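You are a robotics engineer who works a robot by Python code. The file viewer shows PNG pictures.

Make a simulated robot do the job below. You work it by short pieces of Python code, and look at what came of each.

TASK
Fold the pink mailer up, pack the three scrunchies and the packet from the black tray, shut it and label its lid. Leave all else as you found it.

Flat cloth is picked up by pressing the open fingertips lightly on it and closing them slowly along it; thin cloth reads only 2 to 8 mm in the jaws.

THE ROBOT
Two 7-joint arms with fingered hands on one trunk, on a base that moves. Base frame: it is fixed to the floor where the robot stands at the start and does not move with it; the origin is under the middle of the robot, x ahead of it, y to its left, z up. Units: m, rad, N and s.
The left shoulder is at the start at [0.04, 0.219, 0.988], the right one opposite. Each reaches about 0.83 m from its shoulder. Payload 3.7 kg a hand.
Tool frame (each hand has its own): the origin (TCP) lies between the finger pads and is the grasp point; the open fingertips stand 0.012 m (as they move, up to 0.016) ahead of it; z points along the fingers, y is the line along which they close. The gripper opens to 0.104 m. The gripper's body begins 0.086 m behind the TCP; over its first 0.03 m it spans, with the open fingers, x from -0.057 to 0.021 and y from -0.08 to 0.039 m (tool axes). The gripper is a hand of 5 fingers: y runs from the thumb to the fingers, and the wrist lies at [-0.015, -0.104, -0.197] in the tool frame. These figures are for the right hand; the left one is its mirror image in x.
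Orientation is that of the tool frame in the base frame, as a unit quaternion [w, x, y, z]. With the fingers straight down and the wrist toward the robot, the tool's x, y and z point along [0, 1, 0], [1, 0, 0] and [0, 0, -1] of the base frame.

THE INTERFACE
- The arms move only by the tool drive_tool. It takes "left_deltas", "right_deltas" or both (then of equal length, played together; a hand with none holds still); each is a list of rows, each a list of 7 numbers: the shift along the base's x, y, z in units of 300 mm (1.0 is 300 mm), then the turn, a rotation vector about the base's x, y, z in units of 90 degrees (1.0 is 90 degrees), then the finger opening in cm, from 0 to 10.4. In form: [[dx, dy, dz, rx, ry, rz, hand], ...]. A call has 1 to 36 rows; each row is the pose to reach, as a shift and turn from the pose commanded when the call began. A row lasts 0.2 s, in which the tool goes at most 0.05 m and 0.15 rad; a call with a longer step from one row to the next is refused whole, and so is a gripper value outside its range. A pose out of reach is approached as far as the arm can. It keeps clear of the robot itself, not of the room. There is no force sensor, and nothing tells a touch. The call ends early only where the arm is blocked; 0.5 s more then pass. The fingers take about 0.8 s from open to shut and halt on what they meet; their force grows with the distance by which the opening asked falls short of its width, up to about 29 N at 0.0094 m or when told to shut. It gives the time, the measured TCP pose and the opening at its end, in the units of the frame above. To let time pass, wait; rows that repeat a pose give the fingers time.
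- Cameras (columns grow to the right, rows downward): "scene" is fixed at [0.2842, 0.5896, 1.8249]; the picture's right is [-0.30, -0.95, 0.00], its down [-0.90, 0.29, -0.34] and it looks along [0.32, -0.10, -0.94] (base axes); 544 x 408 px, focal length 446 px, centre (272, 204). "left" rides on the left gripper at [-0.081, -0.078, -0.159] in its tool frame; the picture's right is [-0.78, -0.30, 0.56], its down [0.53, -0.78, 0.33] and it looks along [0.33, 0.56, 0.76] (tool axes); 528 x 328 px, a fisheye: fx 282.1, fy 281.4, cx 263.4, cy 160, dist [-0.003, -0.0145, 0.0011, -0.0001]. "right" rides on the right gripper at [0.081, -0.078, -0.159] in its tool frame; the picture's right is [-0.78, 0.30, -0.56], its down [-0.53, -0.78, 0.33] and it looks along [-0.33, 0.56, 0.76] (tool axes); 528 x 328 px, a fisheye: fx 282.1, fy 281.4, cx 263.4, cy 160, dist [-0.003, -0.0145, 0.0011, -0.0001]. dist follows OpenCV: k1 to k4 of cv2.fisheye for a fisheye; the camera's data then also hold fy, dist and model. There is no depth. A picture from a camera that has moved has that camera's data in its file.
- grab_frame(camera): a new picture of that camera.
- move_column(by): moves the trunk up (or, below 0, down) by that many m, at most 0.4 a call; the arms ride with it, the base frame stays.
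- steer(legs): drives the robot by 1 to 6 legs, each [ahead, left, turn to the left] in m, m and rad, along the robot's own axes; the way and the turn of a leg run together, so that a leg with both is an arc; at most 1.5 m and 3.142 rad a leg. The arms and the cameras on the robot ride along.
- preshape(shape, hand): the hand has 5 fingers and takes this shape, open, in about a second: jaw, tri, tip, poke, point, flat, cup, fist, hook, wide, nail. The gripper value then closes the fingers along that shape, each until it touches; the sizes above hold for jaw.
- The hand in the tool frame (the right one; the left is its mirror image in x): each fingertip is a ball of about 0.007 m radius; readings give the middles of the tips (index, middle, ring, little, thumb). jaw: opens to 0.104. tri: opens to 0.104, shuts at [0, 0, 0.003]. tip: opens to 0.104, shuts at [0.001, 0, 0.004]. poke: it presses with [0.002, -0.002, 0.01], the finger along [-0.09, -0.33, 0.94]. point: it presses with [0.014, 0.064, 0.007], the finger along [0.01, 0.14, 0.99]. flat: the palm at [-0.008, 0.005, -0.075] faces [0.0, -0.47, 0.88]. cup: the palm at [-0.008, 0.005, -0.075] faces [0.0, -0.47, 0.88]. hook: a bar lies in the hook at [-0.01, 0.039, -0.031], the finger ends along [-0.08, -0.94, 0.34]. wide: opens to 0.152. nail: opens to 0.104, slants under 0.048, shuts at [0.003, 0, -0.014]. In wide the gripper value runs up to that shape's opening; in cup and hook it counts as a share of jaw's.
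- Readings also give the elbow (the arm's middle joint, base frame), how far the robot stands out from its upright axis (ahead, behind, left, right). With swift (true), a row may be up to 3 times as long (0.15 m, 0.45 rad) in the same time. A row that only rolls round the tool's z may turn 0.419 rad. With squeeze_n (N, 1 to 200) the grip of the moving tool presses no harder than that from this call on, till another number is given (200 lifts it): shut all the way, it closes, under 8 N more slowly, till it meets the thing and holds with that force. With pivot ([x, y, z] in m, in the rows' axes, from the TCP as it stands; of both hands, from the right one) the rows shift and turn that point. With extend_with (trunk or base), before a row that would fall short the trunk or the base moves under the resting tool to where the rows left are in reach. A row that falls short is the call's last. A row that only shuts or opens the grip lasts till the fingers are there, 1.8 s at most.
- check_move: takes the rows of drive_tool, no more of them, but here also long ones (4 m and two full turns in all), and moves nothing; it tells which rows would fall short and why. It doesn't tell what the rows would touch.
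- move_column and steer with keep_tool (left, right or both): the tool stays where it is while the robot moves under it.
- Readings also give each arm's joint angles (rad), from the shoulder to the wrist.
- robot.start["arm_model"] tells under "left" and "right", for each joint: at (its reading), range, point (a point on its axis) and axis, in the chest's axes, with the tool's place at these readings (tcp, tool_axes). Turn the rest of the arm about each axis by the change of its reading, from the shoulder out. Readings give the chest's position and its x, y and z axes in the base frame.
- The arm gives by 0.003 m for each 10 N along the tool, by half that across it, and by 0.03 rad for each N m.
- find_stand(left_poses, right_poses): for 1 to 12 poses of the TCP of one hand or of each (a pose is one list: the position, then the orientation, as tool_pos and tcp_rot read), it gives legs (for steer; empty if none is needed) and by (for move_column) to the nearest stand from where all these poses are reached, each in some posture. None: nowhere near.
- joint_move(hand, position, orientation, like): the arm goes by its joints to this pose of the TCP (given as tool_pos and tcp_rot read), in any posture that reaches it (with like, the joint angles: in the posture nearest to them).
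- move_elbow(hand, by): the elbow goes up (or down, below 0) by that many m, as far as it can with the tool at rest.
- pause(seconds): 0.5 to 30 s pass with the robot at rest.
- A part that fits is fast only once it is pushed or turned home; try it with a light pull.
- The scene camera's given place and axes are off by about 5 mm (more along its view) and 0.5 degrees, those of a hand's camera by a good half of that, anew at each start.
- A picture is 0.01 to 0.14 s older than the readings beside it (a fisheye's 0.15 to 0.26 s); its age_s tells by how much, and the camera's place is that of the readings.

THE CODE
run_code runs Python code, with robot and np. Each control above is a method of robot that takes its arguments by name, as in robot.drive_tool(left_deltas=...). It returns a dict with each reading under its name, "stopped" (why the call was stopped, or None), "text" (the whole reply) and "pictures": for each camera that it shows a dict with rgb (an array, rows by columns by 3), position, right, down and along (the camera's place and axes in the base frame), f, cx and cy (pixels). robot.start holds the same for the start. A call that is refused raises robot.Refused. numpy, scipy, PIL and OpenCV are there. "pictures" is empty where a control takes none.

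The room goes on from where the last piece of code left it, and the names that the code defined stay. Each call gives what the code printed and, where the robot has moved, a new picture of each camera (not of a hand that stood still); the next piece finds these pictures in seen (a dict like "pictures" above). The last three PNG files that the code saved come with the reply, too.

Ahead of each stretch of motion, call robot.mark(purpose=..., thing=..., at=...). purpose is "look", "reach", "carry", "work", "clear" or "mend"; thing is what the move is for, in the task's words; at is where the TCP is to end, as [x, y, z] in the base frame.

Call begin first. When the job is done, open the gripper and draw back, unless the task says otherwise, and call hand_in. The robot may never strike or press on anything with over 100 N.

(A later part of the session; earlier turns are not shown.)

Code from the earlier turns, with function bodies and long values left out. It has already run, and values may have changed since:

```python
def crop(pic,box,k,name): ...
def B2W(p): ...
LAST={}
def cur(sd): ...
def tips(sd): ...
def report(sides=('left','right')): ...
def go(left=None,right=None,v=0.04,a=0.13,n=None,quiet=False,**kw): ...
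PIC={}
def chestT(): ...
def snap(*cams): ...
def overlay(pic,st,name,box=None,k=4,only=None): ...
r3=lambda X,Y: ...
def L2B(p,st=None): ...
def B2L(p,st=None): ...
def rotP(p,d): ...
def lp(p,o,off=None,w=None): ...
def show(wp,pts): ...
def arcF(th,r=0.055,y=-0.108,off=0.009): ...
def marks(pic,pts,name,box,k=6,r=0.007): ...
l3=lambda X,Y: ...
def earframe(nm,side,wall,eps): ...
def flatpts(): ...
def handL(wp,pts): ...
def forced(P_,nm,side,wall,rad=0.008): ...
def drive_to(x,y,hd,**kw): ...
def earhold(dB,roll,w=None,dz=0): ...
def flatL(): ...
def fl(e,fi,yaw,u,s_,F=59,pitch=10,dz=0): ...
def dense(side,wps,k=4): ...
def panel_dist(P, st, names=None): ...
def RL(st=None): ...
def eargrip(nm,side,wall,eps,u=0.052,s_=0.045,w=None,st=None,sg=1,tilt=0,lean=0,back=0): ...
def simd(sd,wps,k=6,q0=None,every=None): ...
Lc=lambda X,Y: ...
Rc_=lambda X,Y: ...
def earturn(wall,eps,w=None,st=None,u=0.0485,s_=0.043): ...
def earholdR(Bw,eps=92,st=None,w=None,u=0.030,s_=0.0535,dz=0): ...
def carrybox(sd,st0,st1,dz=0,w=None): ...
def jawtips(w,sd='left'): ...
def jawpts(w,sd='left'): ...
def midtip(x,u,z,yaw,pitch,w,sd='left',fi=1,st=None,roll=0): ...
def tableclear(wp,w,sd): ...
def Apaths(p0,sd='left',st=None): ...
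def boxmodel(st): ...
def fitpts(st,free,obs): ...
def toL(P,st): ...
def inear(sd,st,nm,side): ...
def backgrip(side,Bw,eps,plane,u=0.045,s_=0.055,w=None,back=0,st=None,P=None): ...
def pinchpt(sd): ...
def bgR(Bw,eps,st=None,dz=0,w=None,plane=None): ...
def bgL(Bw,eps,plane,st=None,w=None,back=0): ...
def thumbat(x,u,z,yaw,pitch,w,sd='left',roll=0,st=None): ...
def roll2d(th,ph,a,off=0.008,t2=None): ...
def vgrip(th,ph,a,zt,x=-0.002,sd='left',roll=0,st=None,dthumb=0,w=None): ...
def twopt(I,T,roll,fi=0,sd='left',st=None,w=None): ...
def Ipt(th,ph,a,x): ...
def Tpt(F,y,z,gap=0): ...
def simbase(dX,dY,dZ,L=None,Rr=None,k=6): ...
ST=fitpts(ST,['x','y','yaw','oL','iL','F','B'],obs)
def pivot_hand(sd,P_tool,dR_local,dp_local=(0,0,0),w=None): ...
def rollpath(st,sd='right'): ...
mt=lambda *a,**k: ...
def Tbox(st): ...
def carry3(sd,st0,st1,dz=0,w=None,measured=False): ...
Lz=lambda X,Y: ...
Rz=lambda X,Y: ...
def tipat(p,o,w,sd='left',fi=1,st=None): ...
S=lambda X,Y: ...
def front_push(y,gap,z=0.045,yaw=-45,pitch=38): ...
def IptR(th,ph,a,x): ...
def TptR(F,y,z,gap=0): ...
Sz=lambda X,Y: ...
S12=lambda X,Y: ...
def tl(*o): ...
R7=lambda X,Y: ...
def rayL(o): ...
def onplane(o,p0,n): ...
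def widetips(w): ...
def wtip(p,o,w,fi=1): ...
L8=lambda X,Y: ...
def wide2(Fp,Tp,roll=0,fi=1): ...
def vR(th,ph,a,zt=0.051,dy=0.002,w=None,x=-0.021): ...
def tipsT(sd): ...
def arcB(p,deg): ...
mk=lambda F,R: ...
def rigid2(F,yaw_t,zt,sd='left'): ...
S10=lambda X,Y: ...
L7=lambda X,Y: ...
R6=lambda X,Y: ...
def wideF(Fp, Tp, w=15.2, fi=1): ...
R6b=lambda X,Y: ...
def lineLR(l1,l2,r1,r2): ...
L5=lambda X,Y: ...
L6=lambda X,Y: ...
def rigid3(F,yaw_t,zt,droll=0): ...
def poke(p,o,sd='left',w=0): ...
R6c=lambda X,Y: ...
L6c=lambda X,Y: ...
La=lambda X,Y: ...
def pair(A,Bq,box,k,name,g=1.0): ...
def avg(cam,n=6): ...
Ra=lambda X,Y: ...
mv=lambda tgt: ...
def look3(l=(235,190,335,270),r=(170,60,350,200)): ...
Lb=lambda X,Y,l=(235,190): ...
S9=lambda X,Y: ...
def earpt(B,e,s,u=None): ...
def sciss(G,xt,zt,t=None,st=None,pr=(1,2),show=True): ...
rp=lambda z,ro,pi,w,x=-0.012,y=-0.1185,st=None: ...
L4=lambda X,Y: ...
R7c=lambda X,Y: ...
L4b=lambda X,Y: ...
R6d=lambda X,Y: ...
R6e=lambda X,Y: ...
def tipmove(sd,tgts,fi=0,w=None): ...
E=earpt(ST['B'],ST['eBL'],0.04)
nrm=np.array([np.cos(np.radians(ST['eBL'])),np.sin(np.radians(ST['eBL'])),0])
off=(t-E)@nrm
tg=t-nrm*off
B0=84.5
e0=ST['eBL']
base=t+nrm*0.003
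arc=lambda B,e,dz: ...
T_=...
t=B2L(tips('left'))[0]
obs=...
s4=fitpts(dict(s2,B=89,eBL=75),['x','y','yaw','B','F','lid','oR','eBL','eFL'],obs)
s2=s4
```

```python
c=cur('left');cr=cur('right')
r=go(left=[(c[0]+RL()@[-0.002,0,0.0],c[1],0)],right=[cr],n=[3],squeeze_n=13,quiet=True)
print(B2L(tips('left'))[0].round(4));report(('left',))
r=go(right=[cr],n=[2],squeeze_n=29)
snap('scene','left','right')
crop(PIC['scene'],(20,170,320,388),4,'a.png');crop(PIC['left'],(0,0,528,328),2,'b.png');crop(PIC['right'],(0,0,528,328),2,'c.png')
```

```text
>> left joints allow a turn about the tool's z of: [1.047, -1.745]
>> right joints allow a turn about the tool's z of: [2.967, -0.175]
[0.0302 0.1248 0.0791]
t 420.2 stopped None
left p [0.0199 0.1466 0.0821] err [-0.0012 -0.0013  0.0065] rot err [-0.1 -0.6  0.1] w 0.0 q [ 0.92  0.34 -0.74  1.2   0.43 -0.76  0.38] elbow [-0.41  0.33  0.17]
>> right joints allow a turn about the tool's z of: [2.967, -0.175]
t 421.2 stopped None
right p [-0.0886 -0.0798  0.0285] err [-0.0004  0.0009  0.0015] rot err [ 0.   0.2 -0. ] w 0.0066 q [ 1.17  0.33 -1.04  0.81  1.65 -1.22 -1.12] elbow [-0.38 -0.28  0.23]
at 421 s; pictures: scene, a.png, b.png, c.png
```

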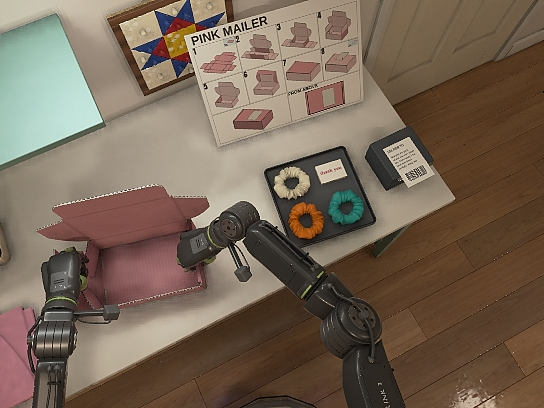

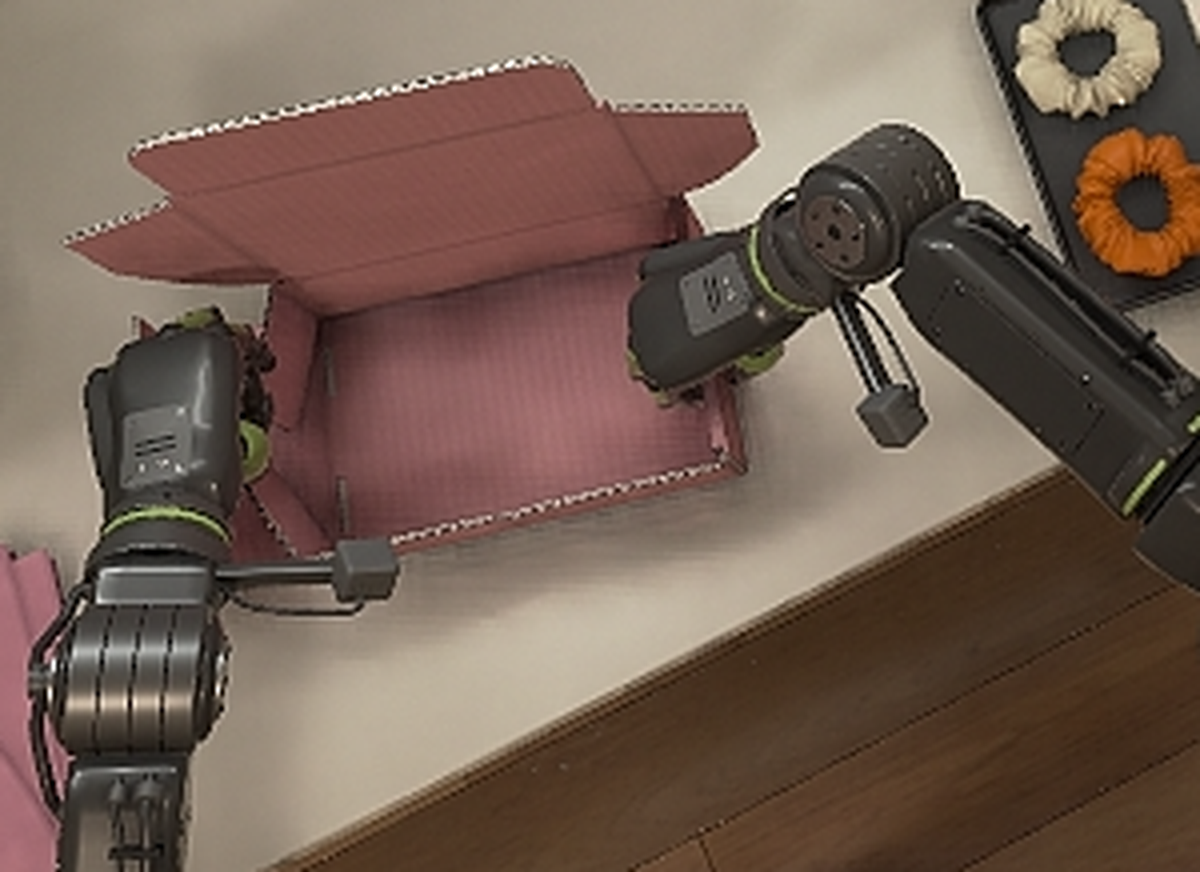

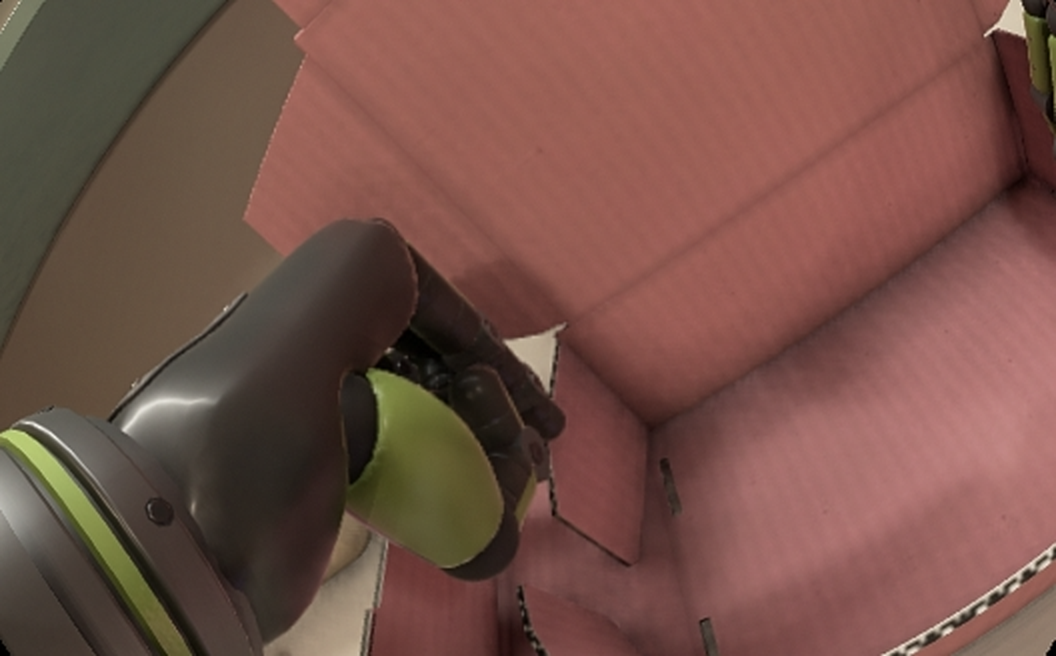

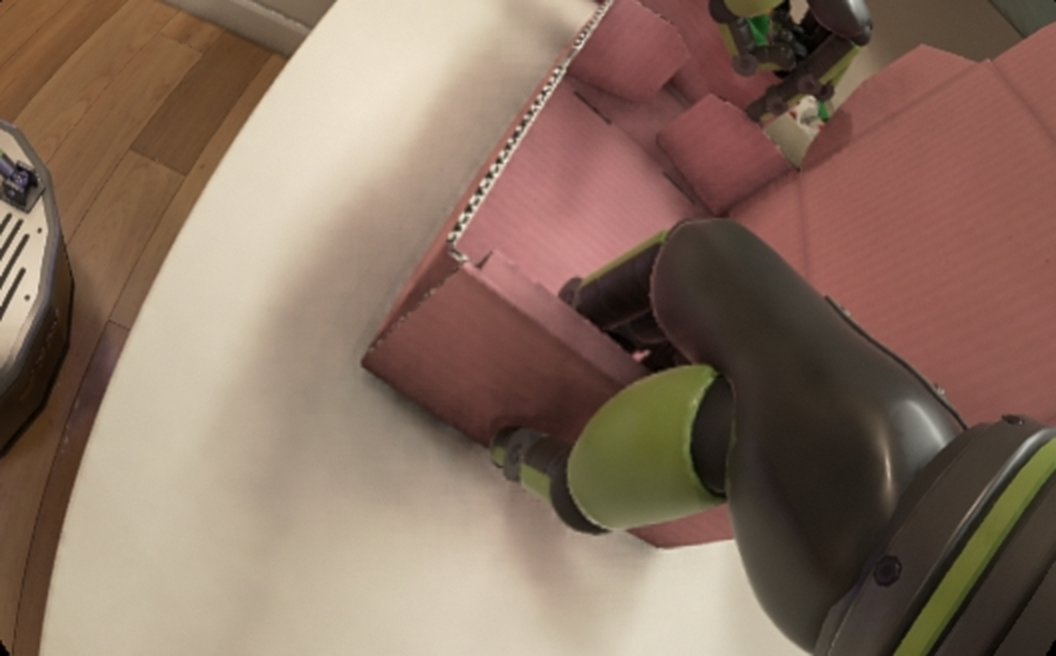

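```python
ST.update(x=-0.0412,y=0.0308,yaw=-13.7)
c=cur('left');t=B2L(tips('left'))[0]
PK=np.array([-0.0025,0.001,0.0035])
o=(-24,45,0)
Wp=[(c[0]+RL()@[0,0.001,0.009],c[1],0),(c[0]+RL()@[-0.012,0,0.035],c[1],0),poke((-0.075,0.02,0.125),(-10,33,0)),poke((-0.108,-0.085,0.098),o),poke((-0.100,-0.102,0.066),o),poke((-0.090,-0.102,0.065),o),poke((-0.078,-0.102,0.066),o)]
simd('left',Wp)
robot.mark(purpose='work',thing='front wall of the pink mailer: push it upright',at=list(map(float,B2W(Wp[-1][0]))))
r=go(left=Wp,v=[0.008,0.03,0.045,0.045,0.025,0.01,0.004],a=0.12)
print(B2L(tips('left'))[0].round(4),LAST['left_fingertips'][0]);report(('right',))
snap('scene','left','right')
crop(PIC['scene'],(20,170,320,388),4,'a.png');crop(PIC['left'],(0,0,528,328),2,'b.png');crop(PIC['right'],(0,0,528,328),2,'c.png')
```

```text
left [0.021 0.149 0.085] [ 0.93  0.35 -0.74  1.2   0.46 -0.76  0.37] e 0.0 elb [-0.41  0.33  0.17] wr [-0.15  0.21  0.22]
left [0.009 0.151 0.111] [ 0.93  0.39 -0.72  1.3   0.47 -0.85  0.39] e 0.0 elb [-0.41  0.34  0.18] wr [-0.16  0.21  0.25]
left [-0.111  0.071  0.127] [ 0.66  0.46 -0.72  1.87  0.27 -0.91  0.54] e 0.0 elb [-0.47  0.36  0.12] wr [-0.28  0.16  0.24]
left [-0.167 -0.022  0.1  ] [ 0.49  0.38 -0.81  1.88  0.11 -0.54  0.51] e 0.0 elb [-0.51  0.34  0.08] wr [-0.33  0.12  0.17]
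left [-0.164 -0.041  0.068] [ 0.45  0.31 -0.82  1.78  0.03 -0.47  0.5 ] e 0.0 elb [-0.51  0.32  0.07] wr [-0.32  0.1   0.13]
left [-0.154 -0.043  0.067] [ 0.47  0.29 -0.82  1.74  0.05 -0.45  0.5 ] e 0.0 elb [-0.51  0.31  0.07] wr [-0.31  0.1   0.13]
left [-0.142 -0.046  0.068] [ 0.5   0.28 -0.83  1.69  0.06 -0.43  0.49] e 0.0 elb [-0.5   0.31  0.08] wr [-0.3   0.1   0.13]
>> left joints allow a turn about the tool's z of: [5.411, -0.524]
t 425.3 stopped None
left p [-0.1452 -0.0466  0.0674] err [-0.0031 -0.0007 -0.0004] rot err [ 0.  -0.1  0.1] w 0.0 q [ 0.49  0.27 -0.83  1.7   0.05 -0.45  0.49] elbow [-0.5   0.31  0.07]
[-0.0863 -0.1011  0.0638] [-0.0026, -0.0045, 0.0006]
t 425.3 stopped None
right p [-0.0871 -0.0807  0.027 ] err [ 0.0011 -0.0001  0.    ] rot err [-0.  0. -0.] w 0.0066 q [ 1.17  0.32 -1.04  0.8   1.65 -1.22 -1.12] elbow [-0.37 -0.29  0.23]
at 425 s; pictures: scene, left, a.png, b.png, c.png
```

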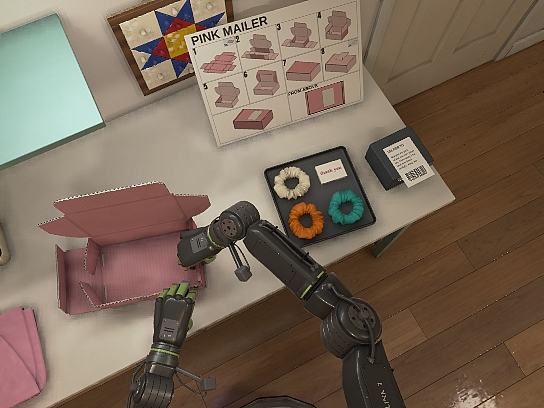

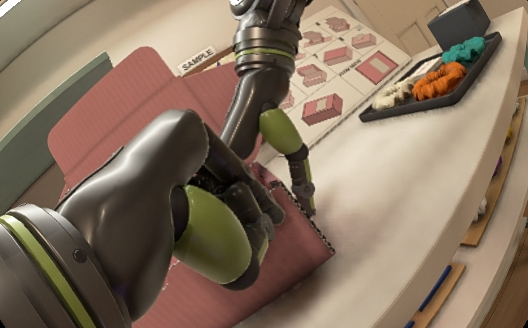

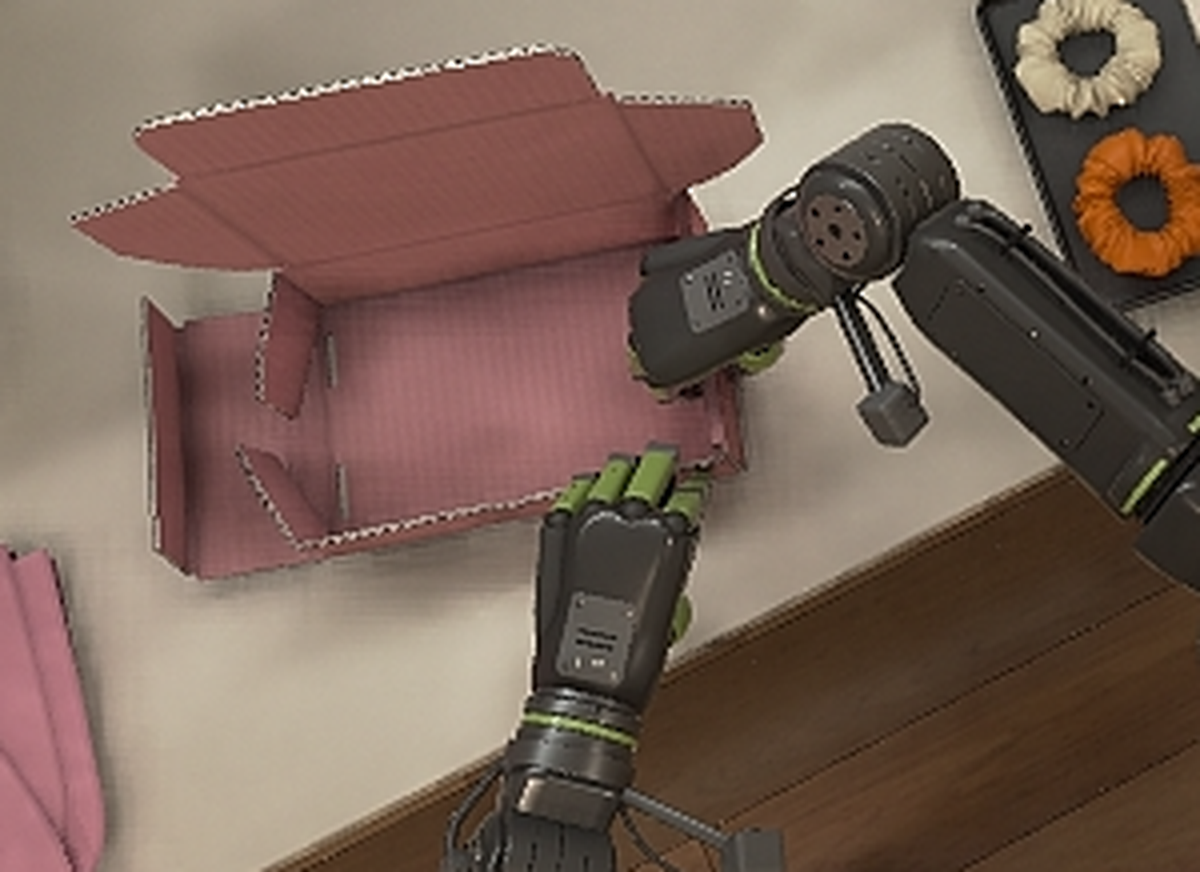

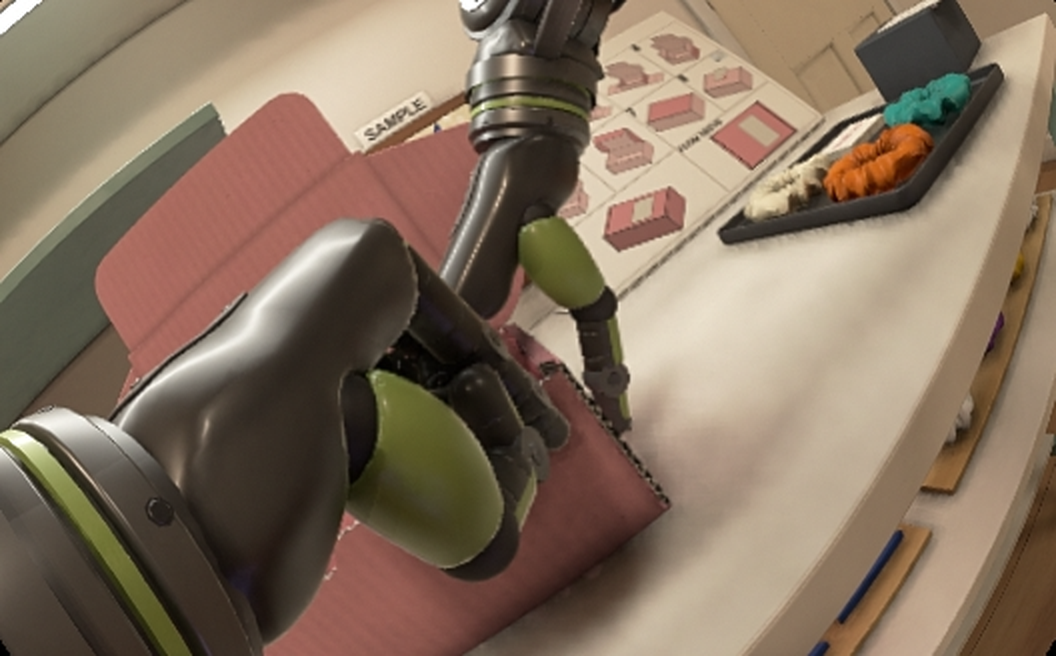

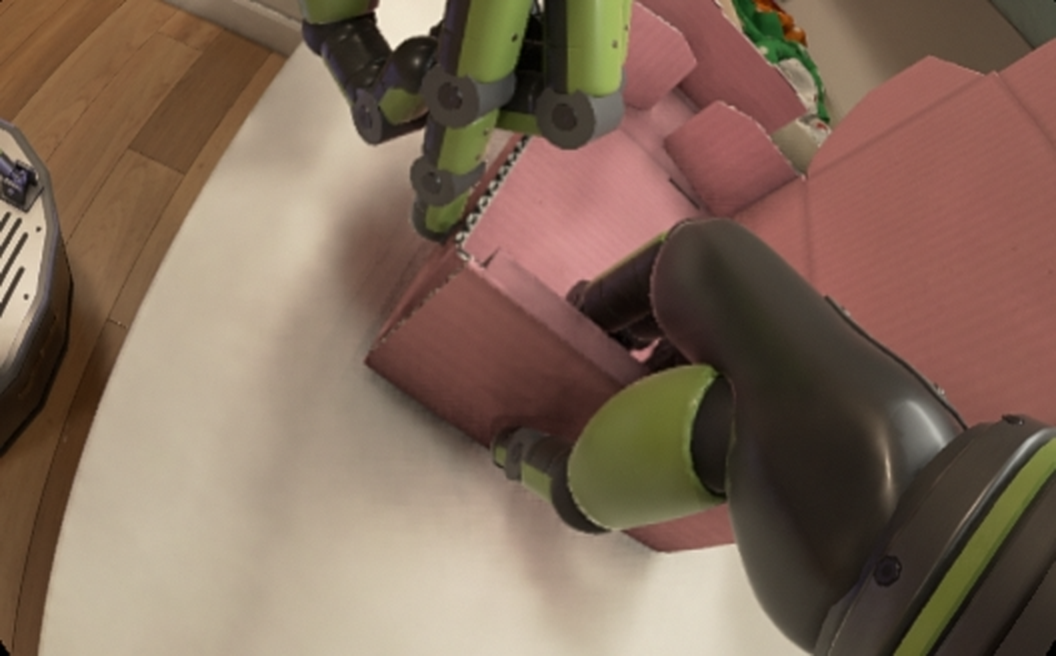

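```python
c=cur('left')
r=go(left=[(c[0]+RL()@[0.006,0,0.002],c[1],0)],n=[3],quiet=True)
print(B2L(tips('left'))[0].round(4),LAST['left_fingertips'][0])
o=(-24,42,0)
Wp=[poke((-0.094,-0.103,0.069),o),poke((-0.090,-0.108,0.093),o),poke((-0.060,-0.111,0.096),o)]
robot.mark(purpose='work',thing='top of the right inner wall of the pink mailer: press it down',at=list(map(float,B2W(poke((-0.062,-0.111,0.08),o)[0]))))
r=go(left=Wp,v=[0.015,0.025,0.02],a=0.12)
print(B2L(tips('left'))[0].round(4),LAST['left_fingertips'][0])
snap('scene','left','right')
look3()
```

```text
>> left joints allow a turn about the tool's z of: [5.411, -0.524]
[-0.0797 -0.1005  0.0657] [-0.003, -0.0031, 0.0019]
>> left joints allow a turn about the tool's z of: [3.665, -0.524]
t 428.5 stopped None
left p [-0.1275 -0.0592  0.0971] err [-0.0008 -0.0002 -0.0008] rot err [-0.  -0.   0.3] w 0.0 q [ 0.62  0.24 -0.85  1.68  0.15 -0.58  0.47] elbow [-0.46  0.3   0.1 ]
[-0.0602 -0.1113  0.0958] [-0.0022, 0.0017, 0.0033]
at 429 s; pictures: scene, left, a.png, b.png, c.png
```

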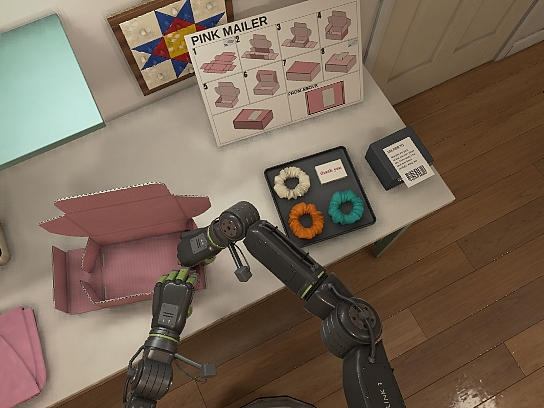

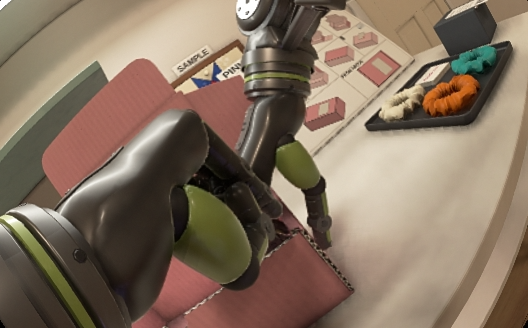

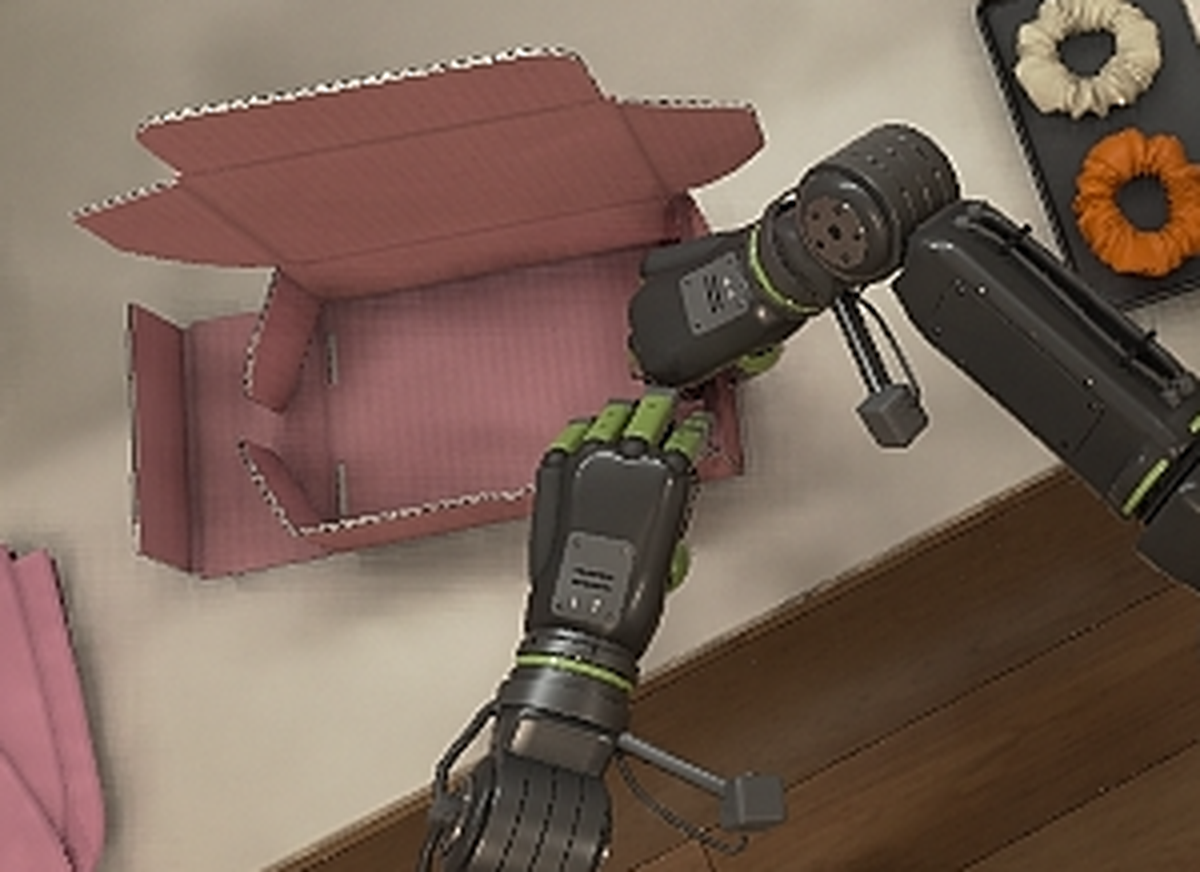

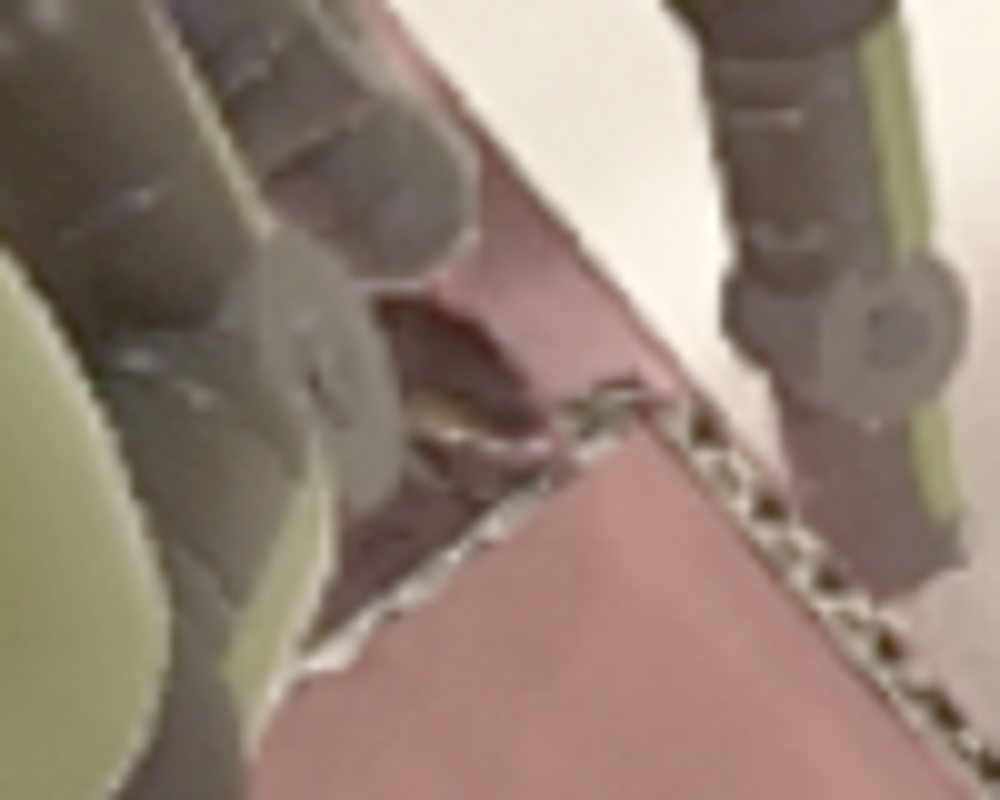

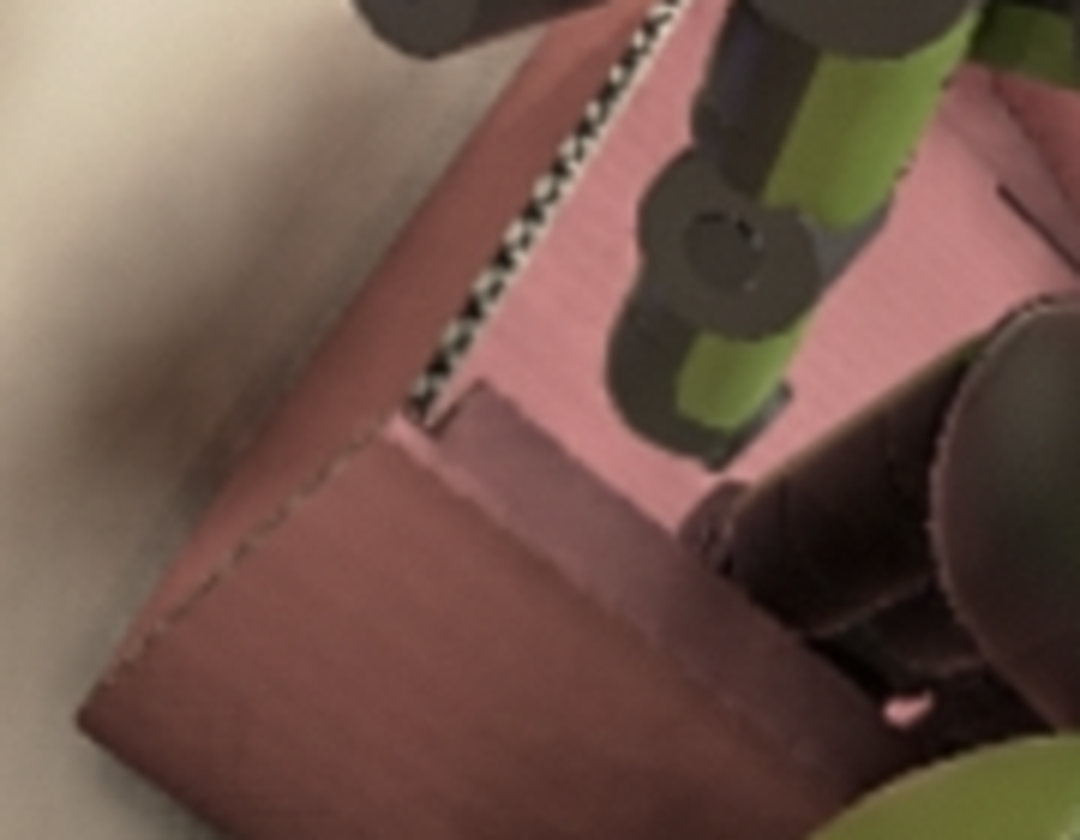

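```python
obs=[S(180,175)+('lid',2),S(608,98)+('lid',3),S(743,473)+('base',0),S(686,190)+('B',3),S(277,270)+('B',2),S(323,302)+('base',2),S(298,532)+('F',2),R6c(78,720)+('base',0),R6c(392,422)+('oR',3),(PIC['left'],354,291)+('base',0),Lb(680,398)+('oR',3),S(203,578)+('oL',3),S(133,305)+('iL',2),S(250,398)+('eBL',3),S(243,443)+('eFL',3)]
s4=fitpts(dict(s2,F=90),['x','y','yaw','B','F','lid','oR','oL','iL','eBL','eFL'],obs)
ST.update({k:s4[k] for k in ('x','y','yaw','B','F','eBL','eFL','lid','oL','iL')});s2=s4
print('inner',tl(R6c(480,378),Lb(545,408)),'outer',tl(R6c(432,432),Lb(635,378)),'wall',tl(R6c(392,422),Lb(680,398)))
print('tip seen',tl(R6c(690,395),Lb(400,205)),B2L(tips('left'))[0].round(4),B2L(tips('right')).round(4).tolist())
```

```text
{'x': -0.0359, 'y': 0.0284, 'yaw': -15.3549, 'B': 88.0493, 'F': 92.8848, 'lid': 0.4084, 'oR': 89.6628, 'oL': 9.05, 'iL': 84.0839, 'eBL': 68.0723, 'eFL': 60.7687} res [-0.1  0.5  1.2 -0.6  0.9  0.4 -0.5  0.4  0.7 -0.2  0.1  1.1 -0.2  0.2 -0.2 -1.1 -0.5 -0.4 -1.  -1.7 -1.7 -3.3  0.4  0.5 -0.1 -0.5  0.  -0.1 -0.4
 -0.5]
inner (array([-0.0721, -0.1116,  0.0808]), array([0.0004, 0.0004])) outer (array([-0.0728, -0.1177,  0.0785]), array([0.0003, 0.0003])) wall (array([-0.0761, -0.1189,  0.0772]), array([0.0008, 0.0008]))
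tip seen (array([-0.0599, -0.1123,  0.0949]), array([0.0007, 0.0007])) [-0.0627 -0.1121  0.0958] [[-0.0284, -0.1099, 0.0255], [-0.0125, -0.1082, 0.0256], [0.0037, -0.1086, 0.0287], [0.0185, -0.1082, 0.0415], [-0.0213, -0.1261, 0.0268]]
at 429 s; pictures: none, as the robot has not moved
```

```python
c=cur('left');cr=cur('right')
l1=(c[0]+RL()@[0.0015,0,-0.0095],c[1],0)
l2=(c[0]+RL()@[-0.0025,0.0028,-0.0205],c[1],0)
r2=(cr[0]+np.array([0,0,-0.006]),cr[1],0)
r=go(left=[l1,l2],right=[cr,r2],n=[2,4])
print(B2L(tips('left'))[0].round(4),B2L(tips('right'))[[0,1,2,4]].round(4).tolist())
snap('scene','left','right');bef=dict(PIC)
look3()
```

```text
>> left joints allow a turn about the tool's z of: [3.84, -0.524]
>> right joints allow a turn about the tool's z of: [1.745, -0.175]
t 430.2 stopped None
left p [-0.1304 -0.0561  0.0857] err [-0.0021 -0.0005  0.0083] rot err [-0.5 -0.7 -0.2] w 0.0 q [ 0.6   0.26 -0.87  1.66  0.12 -0.52  0.5 ] elbow [-0.47  0.3   0.1 ]
right p [-0.0883 -0.0802  0.0269] err [-0.0001  0.0004  0.0059] rot err [ 0.3 -0.1 -0.1] w 0.0062 q [ 1.17  0.32 -1.04  0.79  1.65 -1.22 -1.14] elbow [-0.37 -0.28  0.23]
[-0.0623 -0.1095  0.0865] [[-0.0277, -0.1098, 0.0242], [-0.0119, -0.1082, 0.0242], [0.006, -0.1085, 0.0278], [-0.0206, -0.126, 0.0255]]
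at 430 s; pictures: scene, left, a.png, b.png, c.png
```

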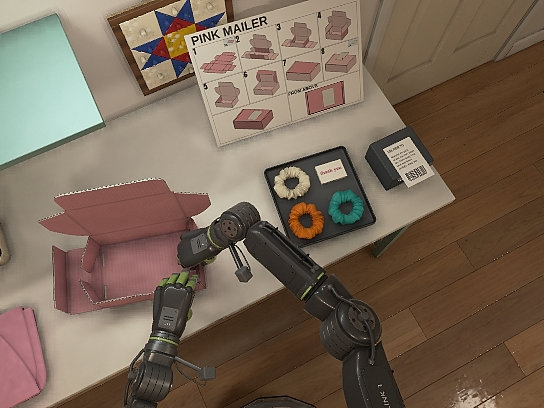

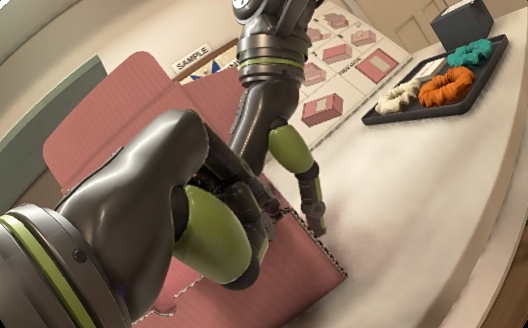

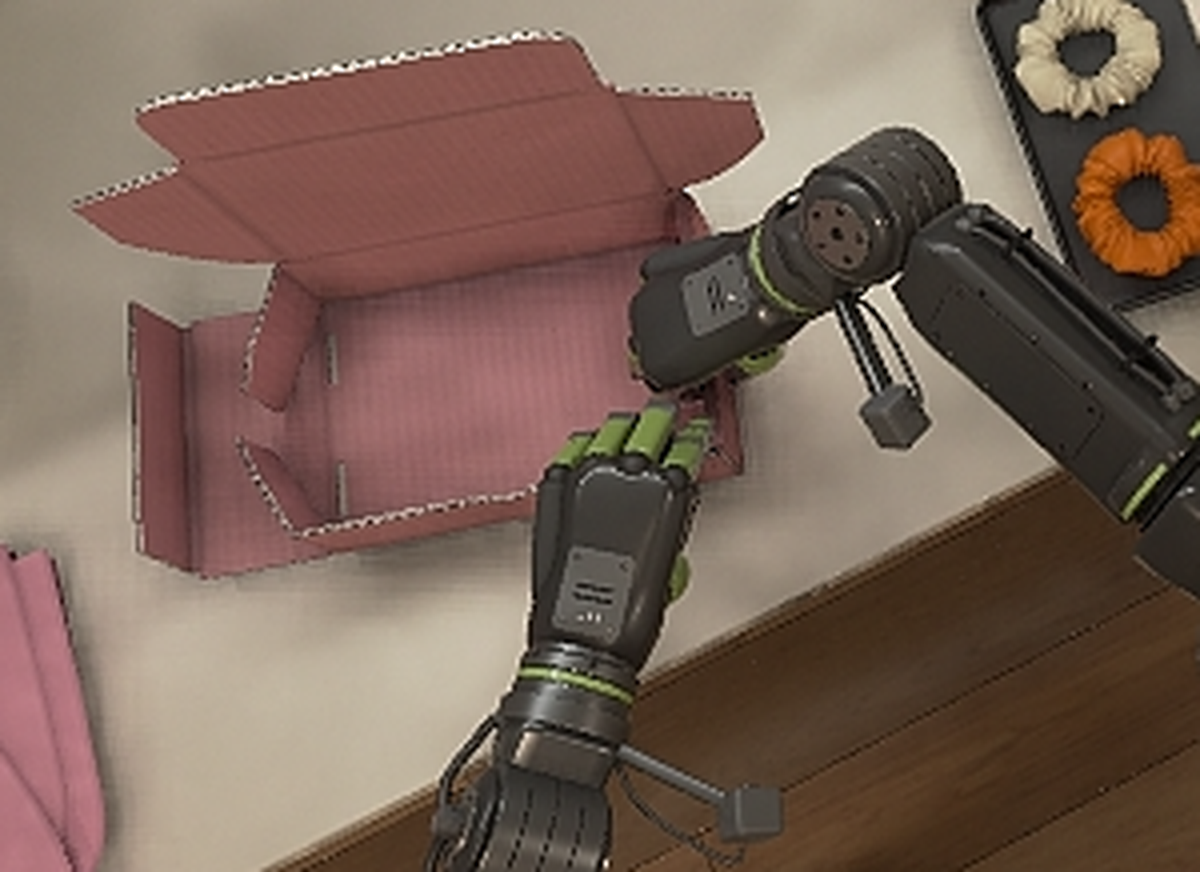

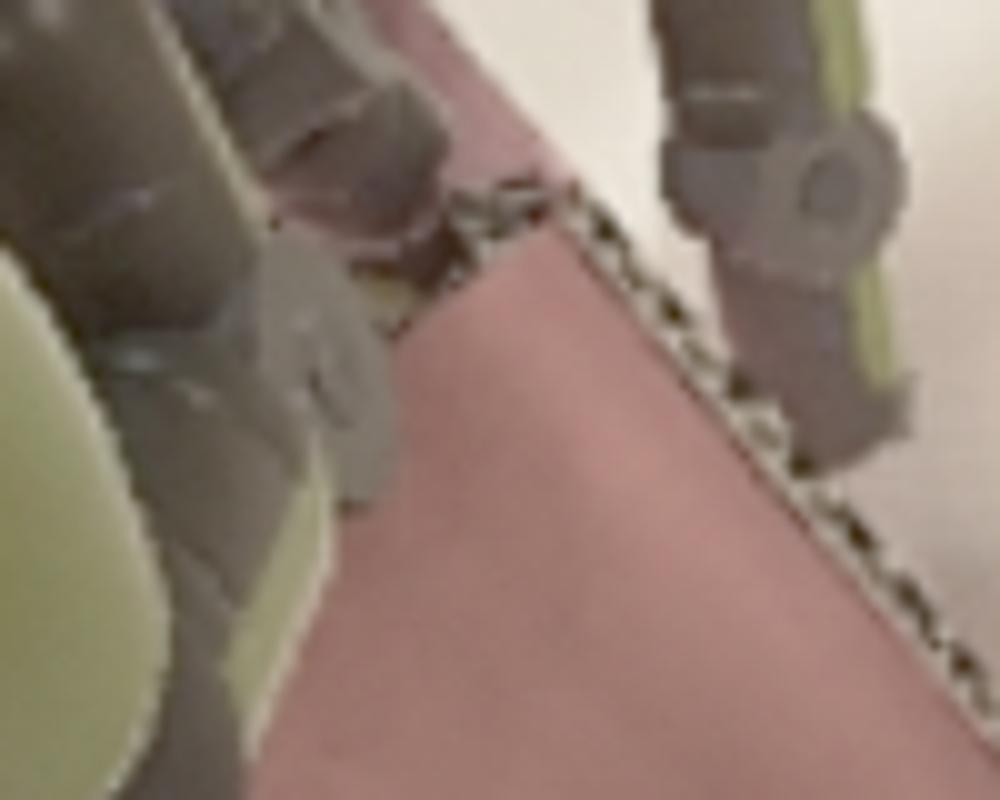

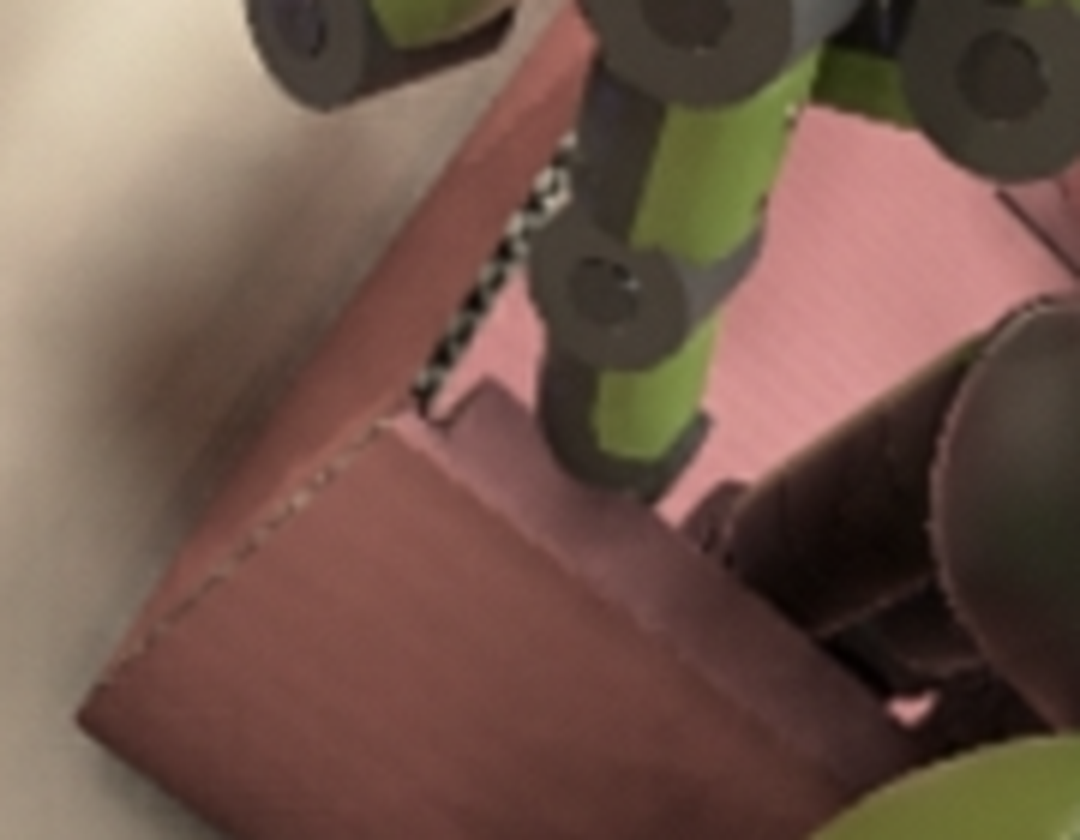

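```python
c=cur('left');cr=cur('right')
l3=(c[0]+RL()@[0,-0.0005,-0.003],c[1],0)
r=go(left=[l3],right=[(cr[0]+np.array([0,0,-0.002]),cr[1],0)],n=[2],quiet=True)
print(B2L(tips('left'))[0].round(4),B2L(tips('right'))[[0,1,2,4]].round(4).tolist())
r=go(right=[(cur('right')[0],cr[1],0)],n=[2],squeeze_n=2)
report(('left',))
print(B2L(tips('left'))[0].round(4),B2L(tips('right'))[[0,1,2,4]].round(4).tolist())
snap('scene','left','right')
look3()
print([l for l in r['text'].split('\n') if not l.startswith(('left_','right_'))][:8])
```

```text
>> left joints allow a turn about the tool's z of: [3.84, -0.524]
>> right joints allow a turn about the tool's z of: [1.745, -0.175]
[-0.0629 -0.1093  0.0833] [[-0.0278, -0.1097, 0.0239], [-0.012, -0.1081, 0.0239], [0.0059, -0.1084, 0.0276], [-0.0207, -0.1259, 0.0252]]
>> right joints allow a turn about the tool's z of: [1.745, -0.175]
t 432.1 stopped None
right p [-0.0884 -0.0793  0.0213] err [-0.0002  0.0014  0.0023] rot err [ 0.2  0.  -0.1] w 0.0082 q [ 1.16  0.31 -1.04  0.78  1.65 -1.21 -1.14] elbow [-0.37 -0.28  0.23]
t 432.1 stopped None
left p [-0.1295 -0.0567  0.0852] err [-0.001  -0.0006  0.0108] rot err [-1. -1.  0.] w 0.0 q [ 0.6   0.26 -0.86  1.66  0.11 -0.5   0.5 ] elbow [-0.48  0.3   0.09]
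[-0.0659 -0.1089  0.0839] [[-0.0286, -0.1073, 0.0175], [-0.0122, -0.1065, 0.0182], [0.0039, -0.1057, 0.0223], [-0.0207, -0.1272, 0.0195]]
['t: 432.1', "right joints allow a turn about the tool's z of: [1.745, -0.175]", 'trunk travel left (down, up): [-0.339, 0.132]', 'robot x, y, heading: [-0.0677, 0.6914, 0.16]', 'stands out: [0.676, 0.38, 0.356, 0.376]', 'chest position: [-0.0707, 0.6876, 1.1004]', 'chest axes: [[0.9879, 0.1551, 0.0001], [-0.1551, 0.9879, 0.0002], [0.0, -0.0003, 1.0]]']
at 432 s; pictures: scene, right, a.png, b.png, c.png
```

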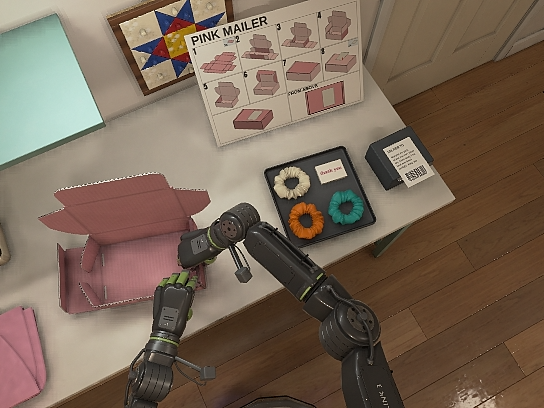

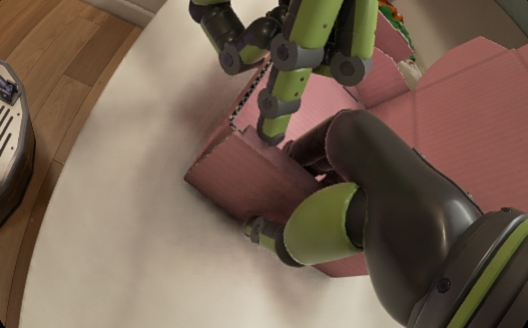

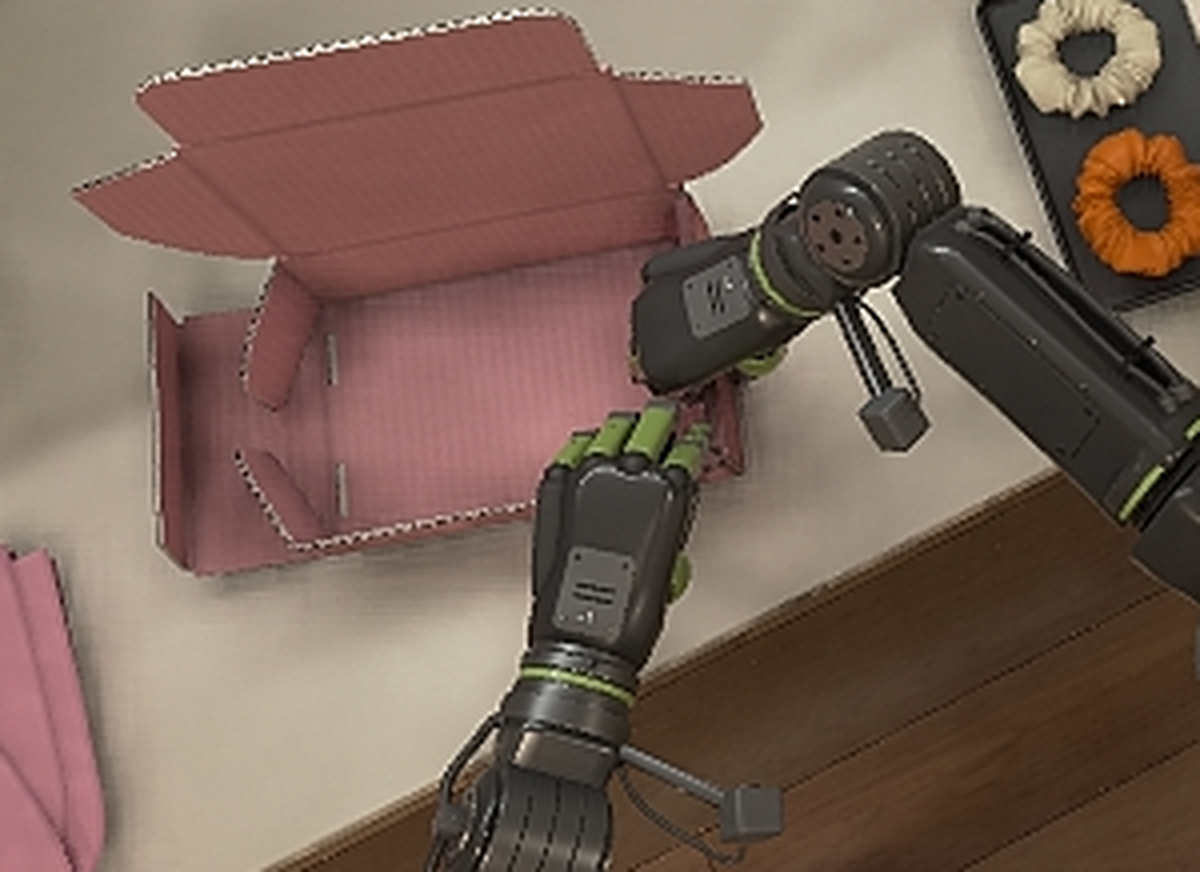

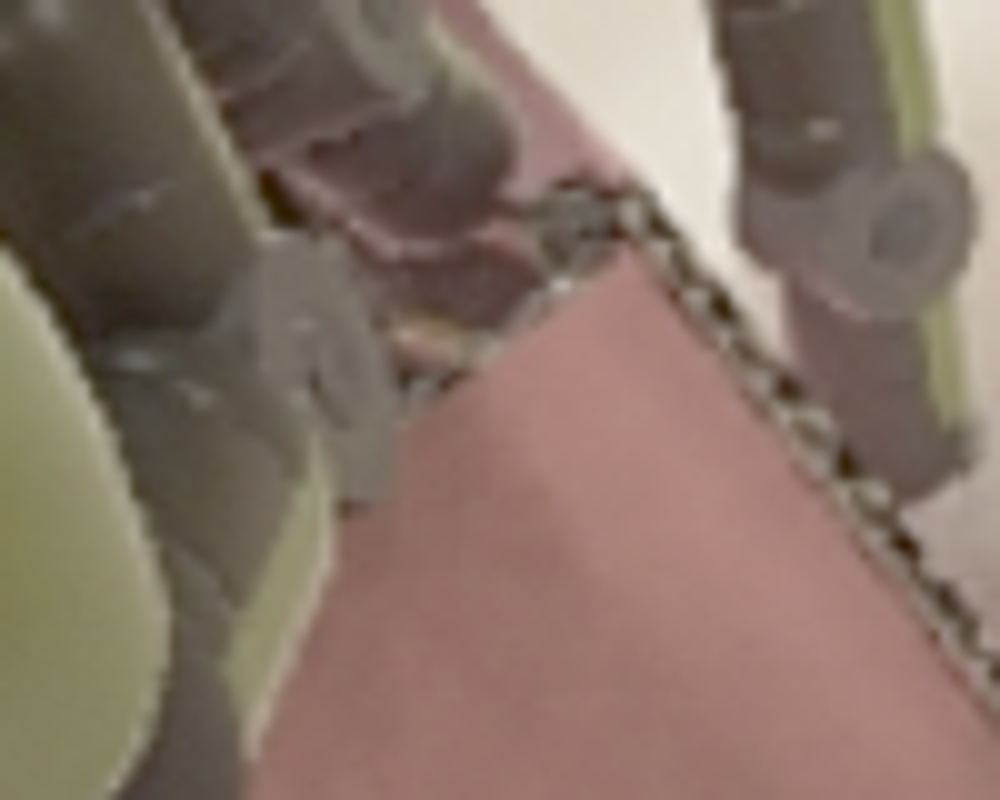

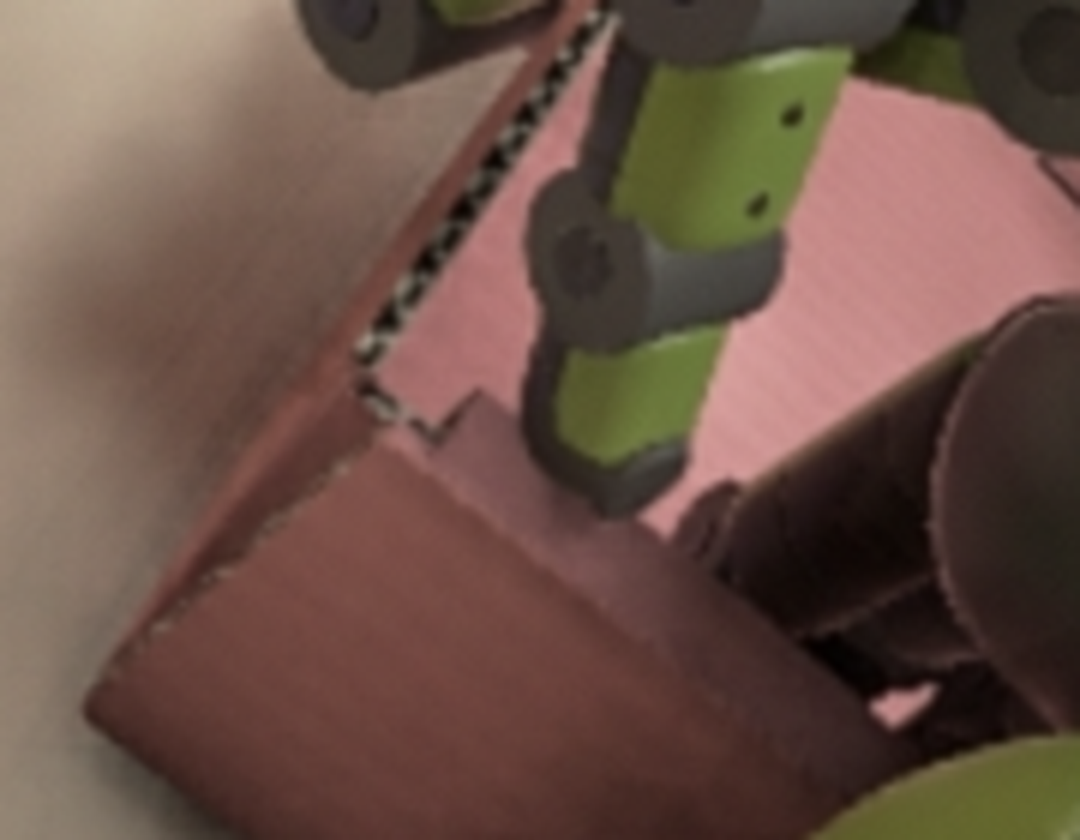

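```python
obs=[S(180,148)+('lid',2),S(603,70)+('lid',3),S(743,473)+('base',0),S(682,184)+('B',3),S(277,260)+('B',2),S(323,302)+('base',2),S(295,548)+('F',2),R6c(84,712)+('base',0),R6c(388,428)+('oR',3),R6c(360,372)+('F',3),Lb(635,195)+('oR',3),Lb(630,240)+('F',3)]
s4=fitpts(dict(s2,F=86,B=85),['x','y','yaw','B','F','lid','oR'],obs)
print('inner',tl(R6c(477,388),Lb(505,208)),'outer',tl(R6c(430,440),Lb(588,175)),'wall',tl(R6c(388,428),Lb(635,195)),'F',tl(R6c(360,372),Lb(630,240)))
pair(bef['right'],PIC['right'],(220,110,270,150),12,'a.png',0.8)
pair(bef['left'],PIC['left'],(270,195,310,230),15,'b.png',0.55)
```

```text
{'x': -0.038, 'y': 0.0271, 'yaw': -15.0166, 'B': 82.7573, 'F': 86.303, 'lid': 1.837, 'oR': 87.5446} res [ 0.4  0.5  2.1 -0.7  1.9  0.6  0.8 -0.5  1.2  0.4  0.7  1.9  1.9  0.9 -1.5  0.4  0.5  0.2  0.9 -3.4 -1.6 -4.9 -5.1 -0.8]
inner (array([-0.0733, -0.1163,  0.0797]), array([0.0003, 0.0003])) outer (array([-0.074 , -0.1222,  0.0779]), array([0.0001, 0.0001])) wall (array([-0.0774, -0.1233,  0.0764]), array([0.0007, 0.0007])) F (array([-0.0818, -0.1208,  0.0763]), array([0.001, 0.001]))
at 432 s; pictures: a.png, b.png
```

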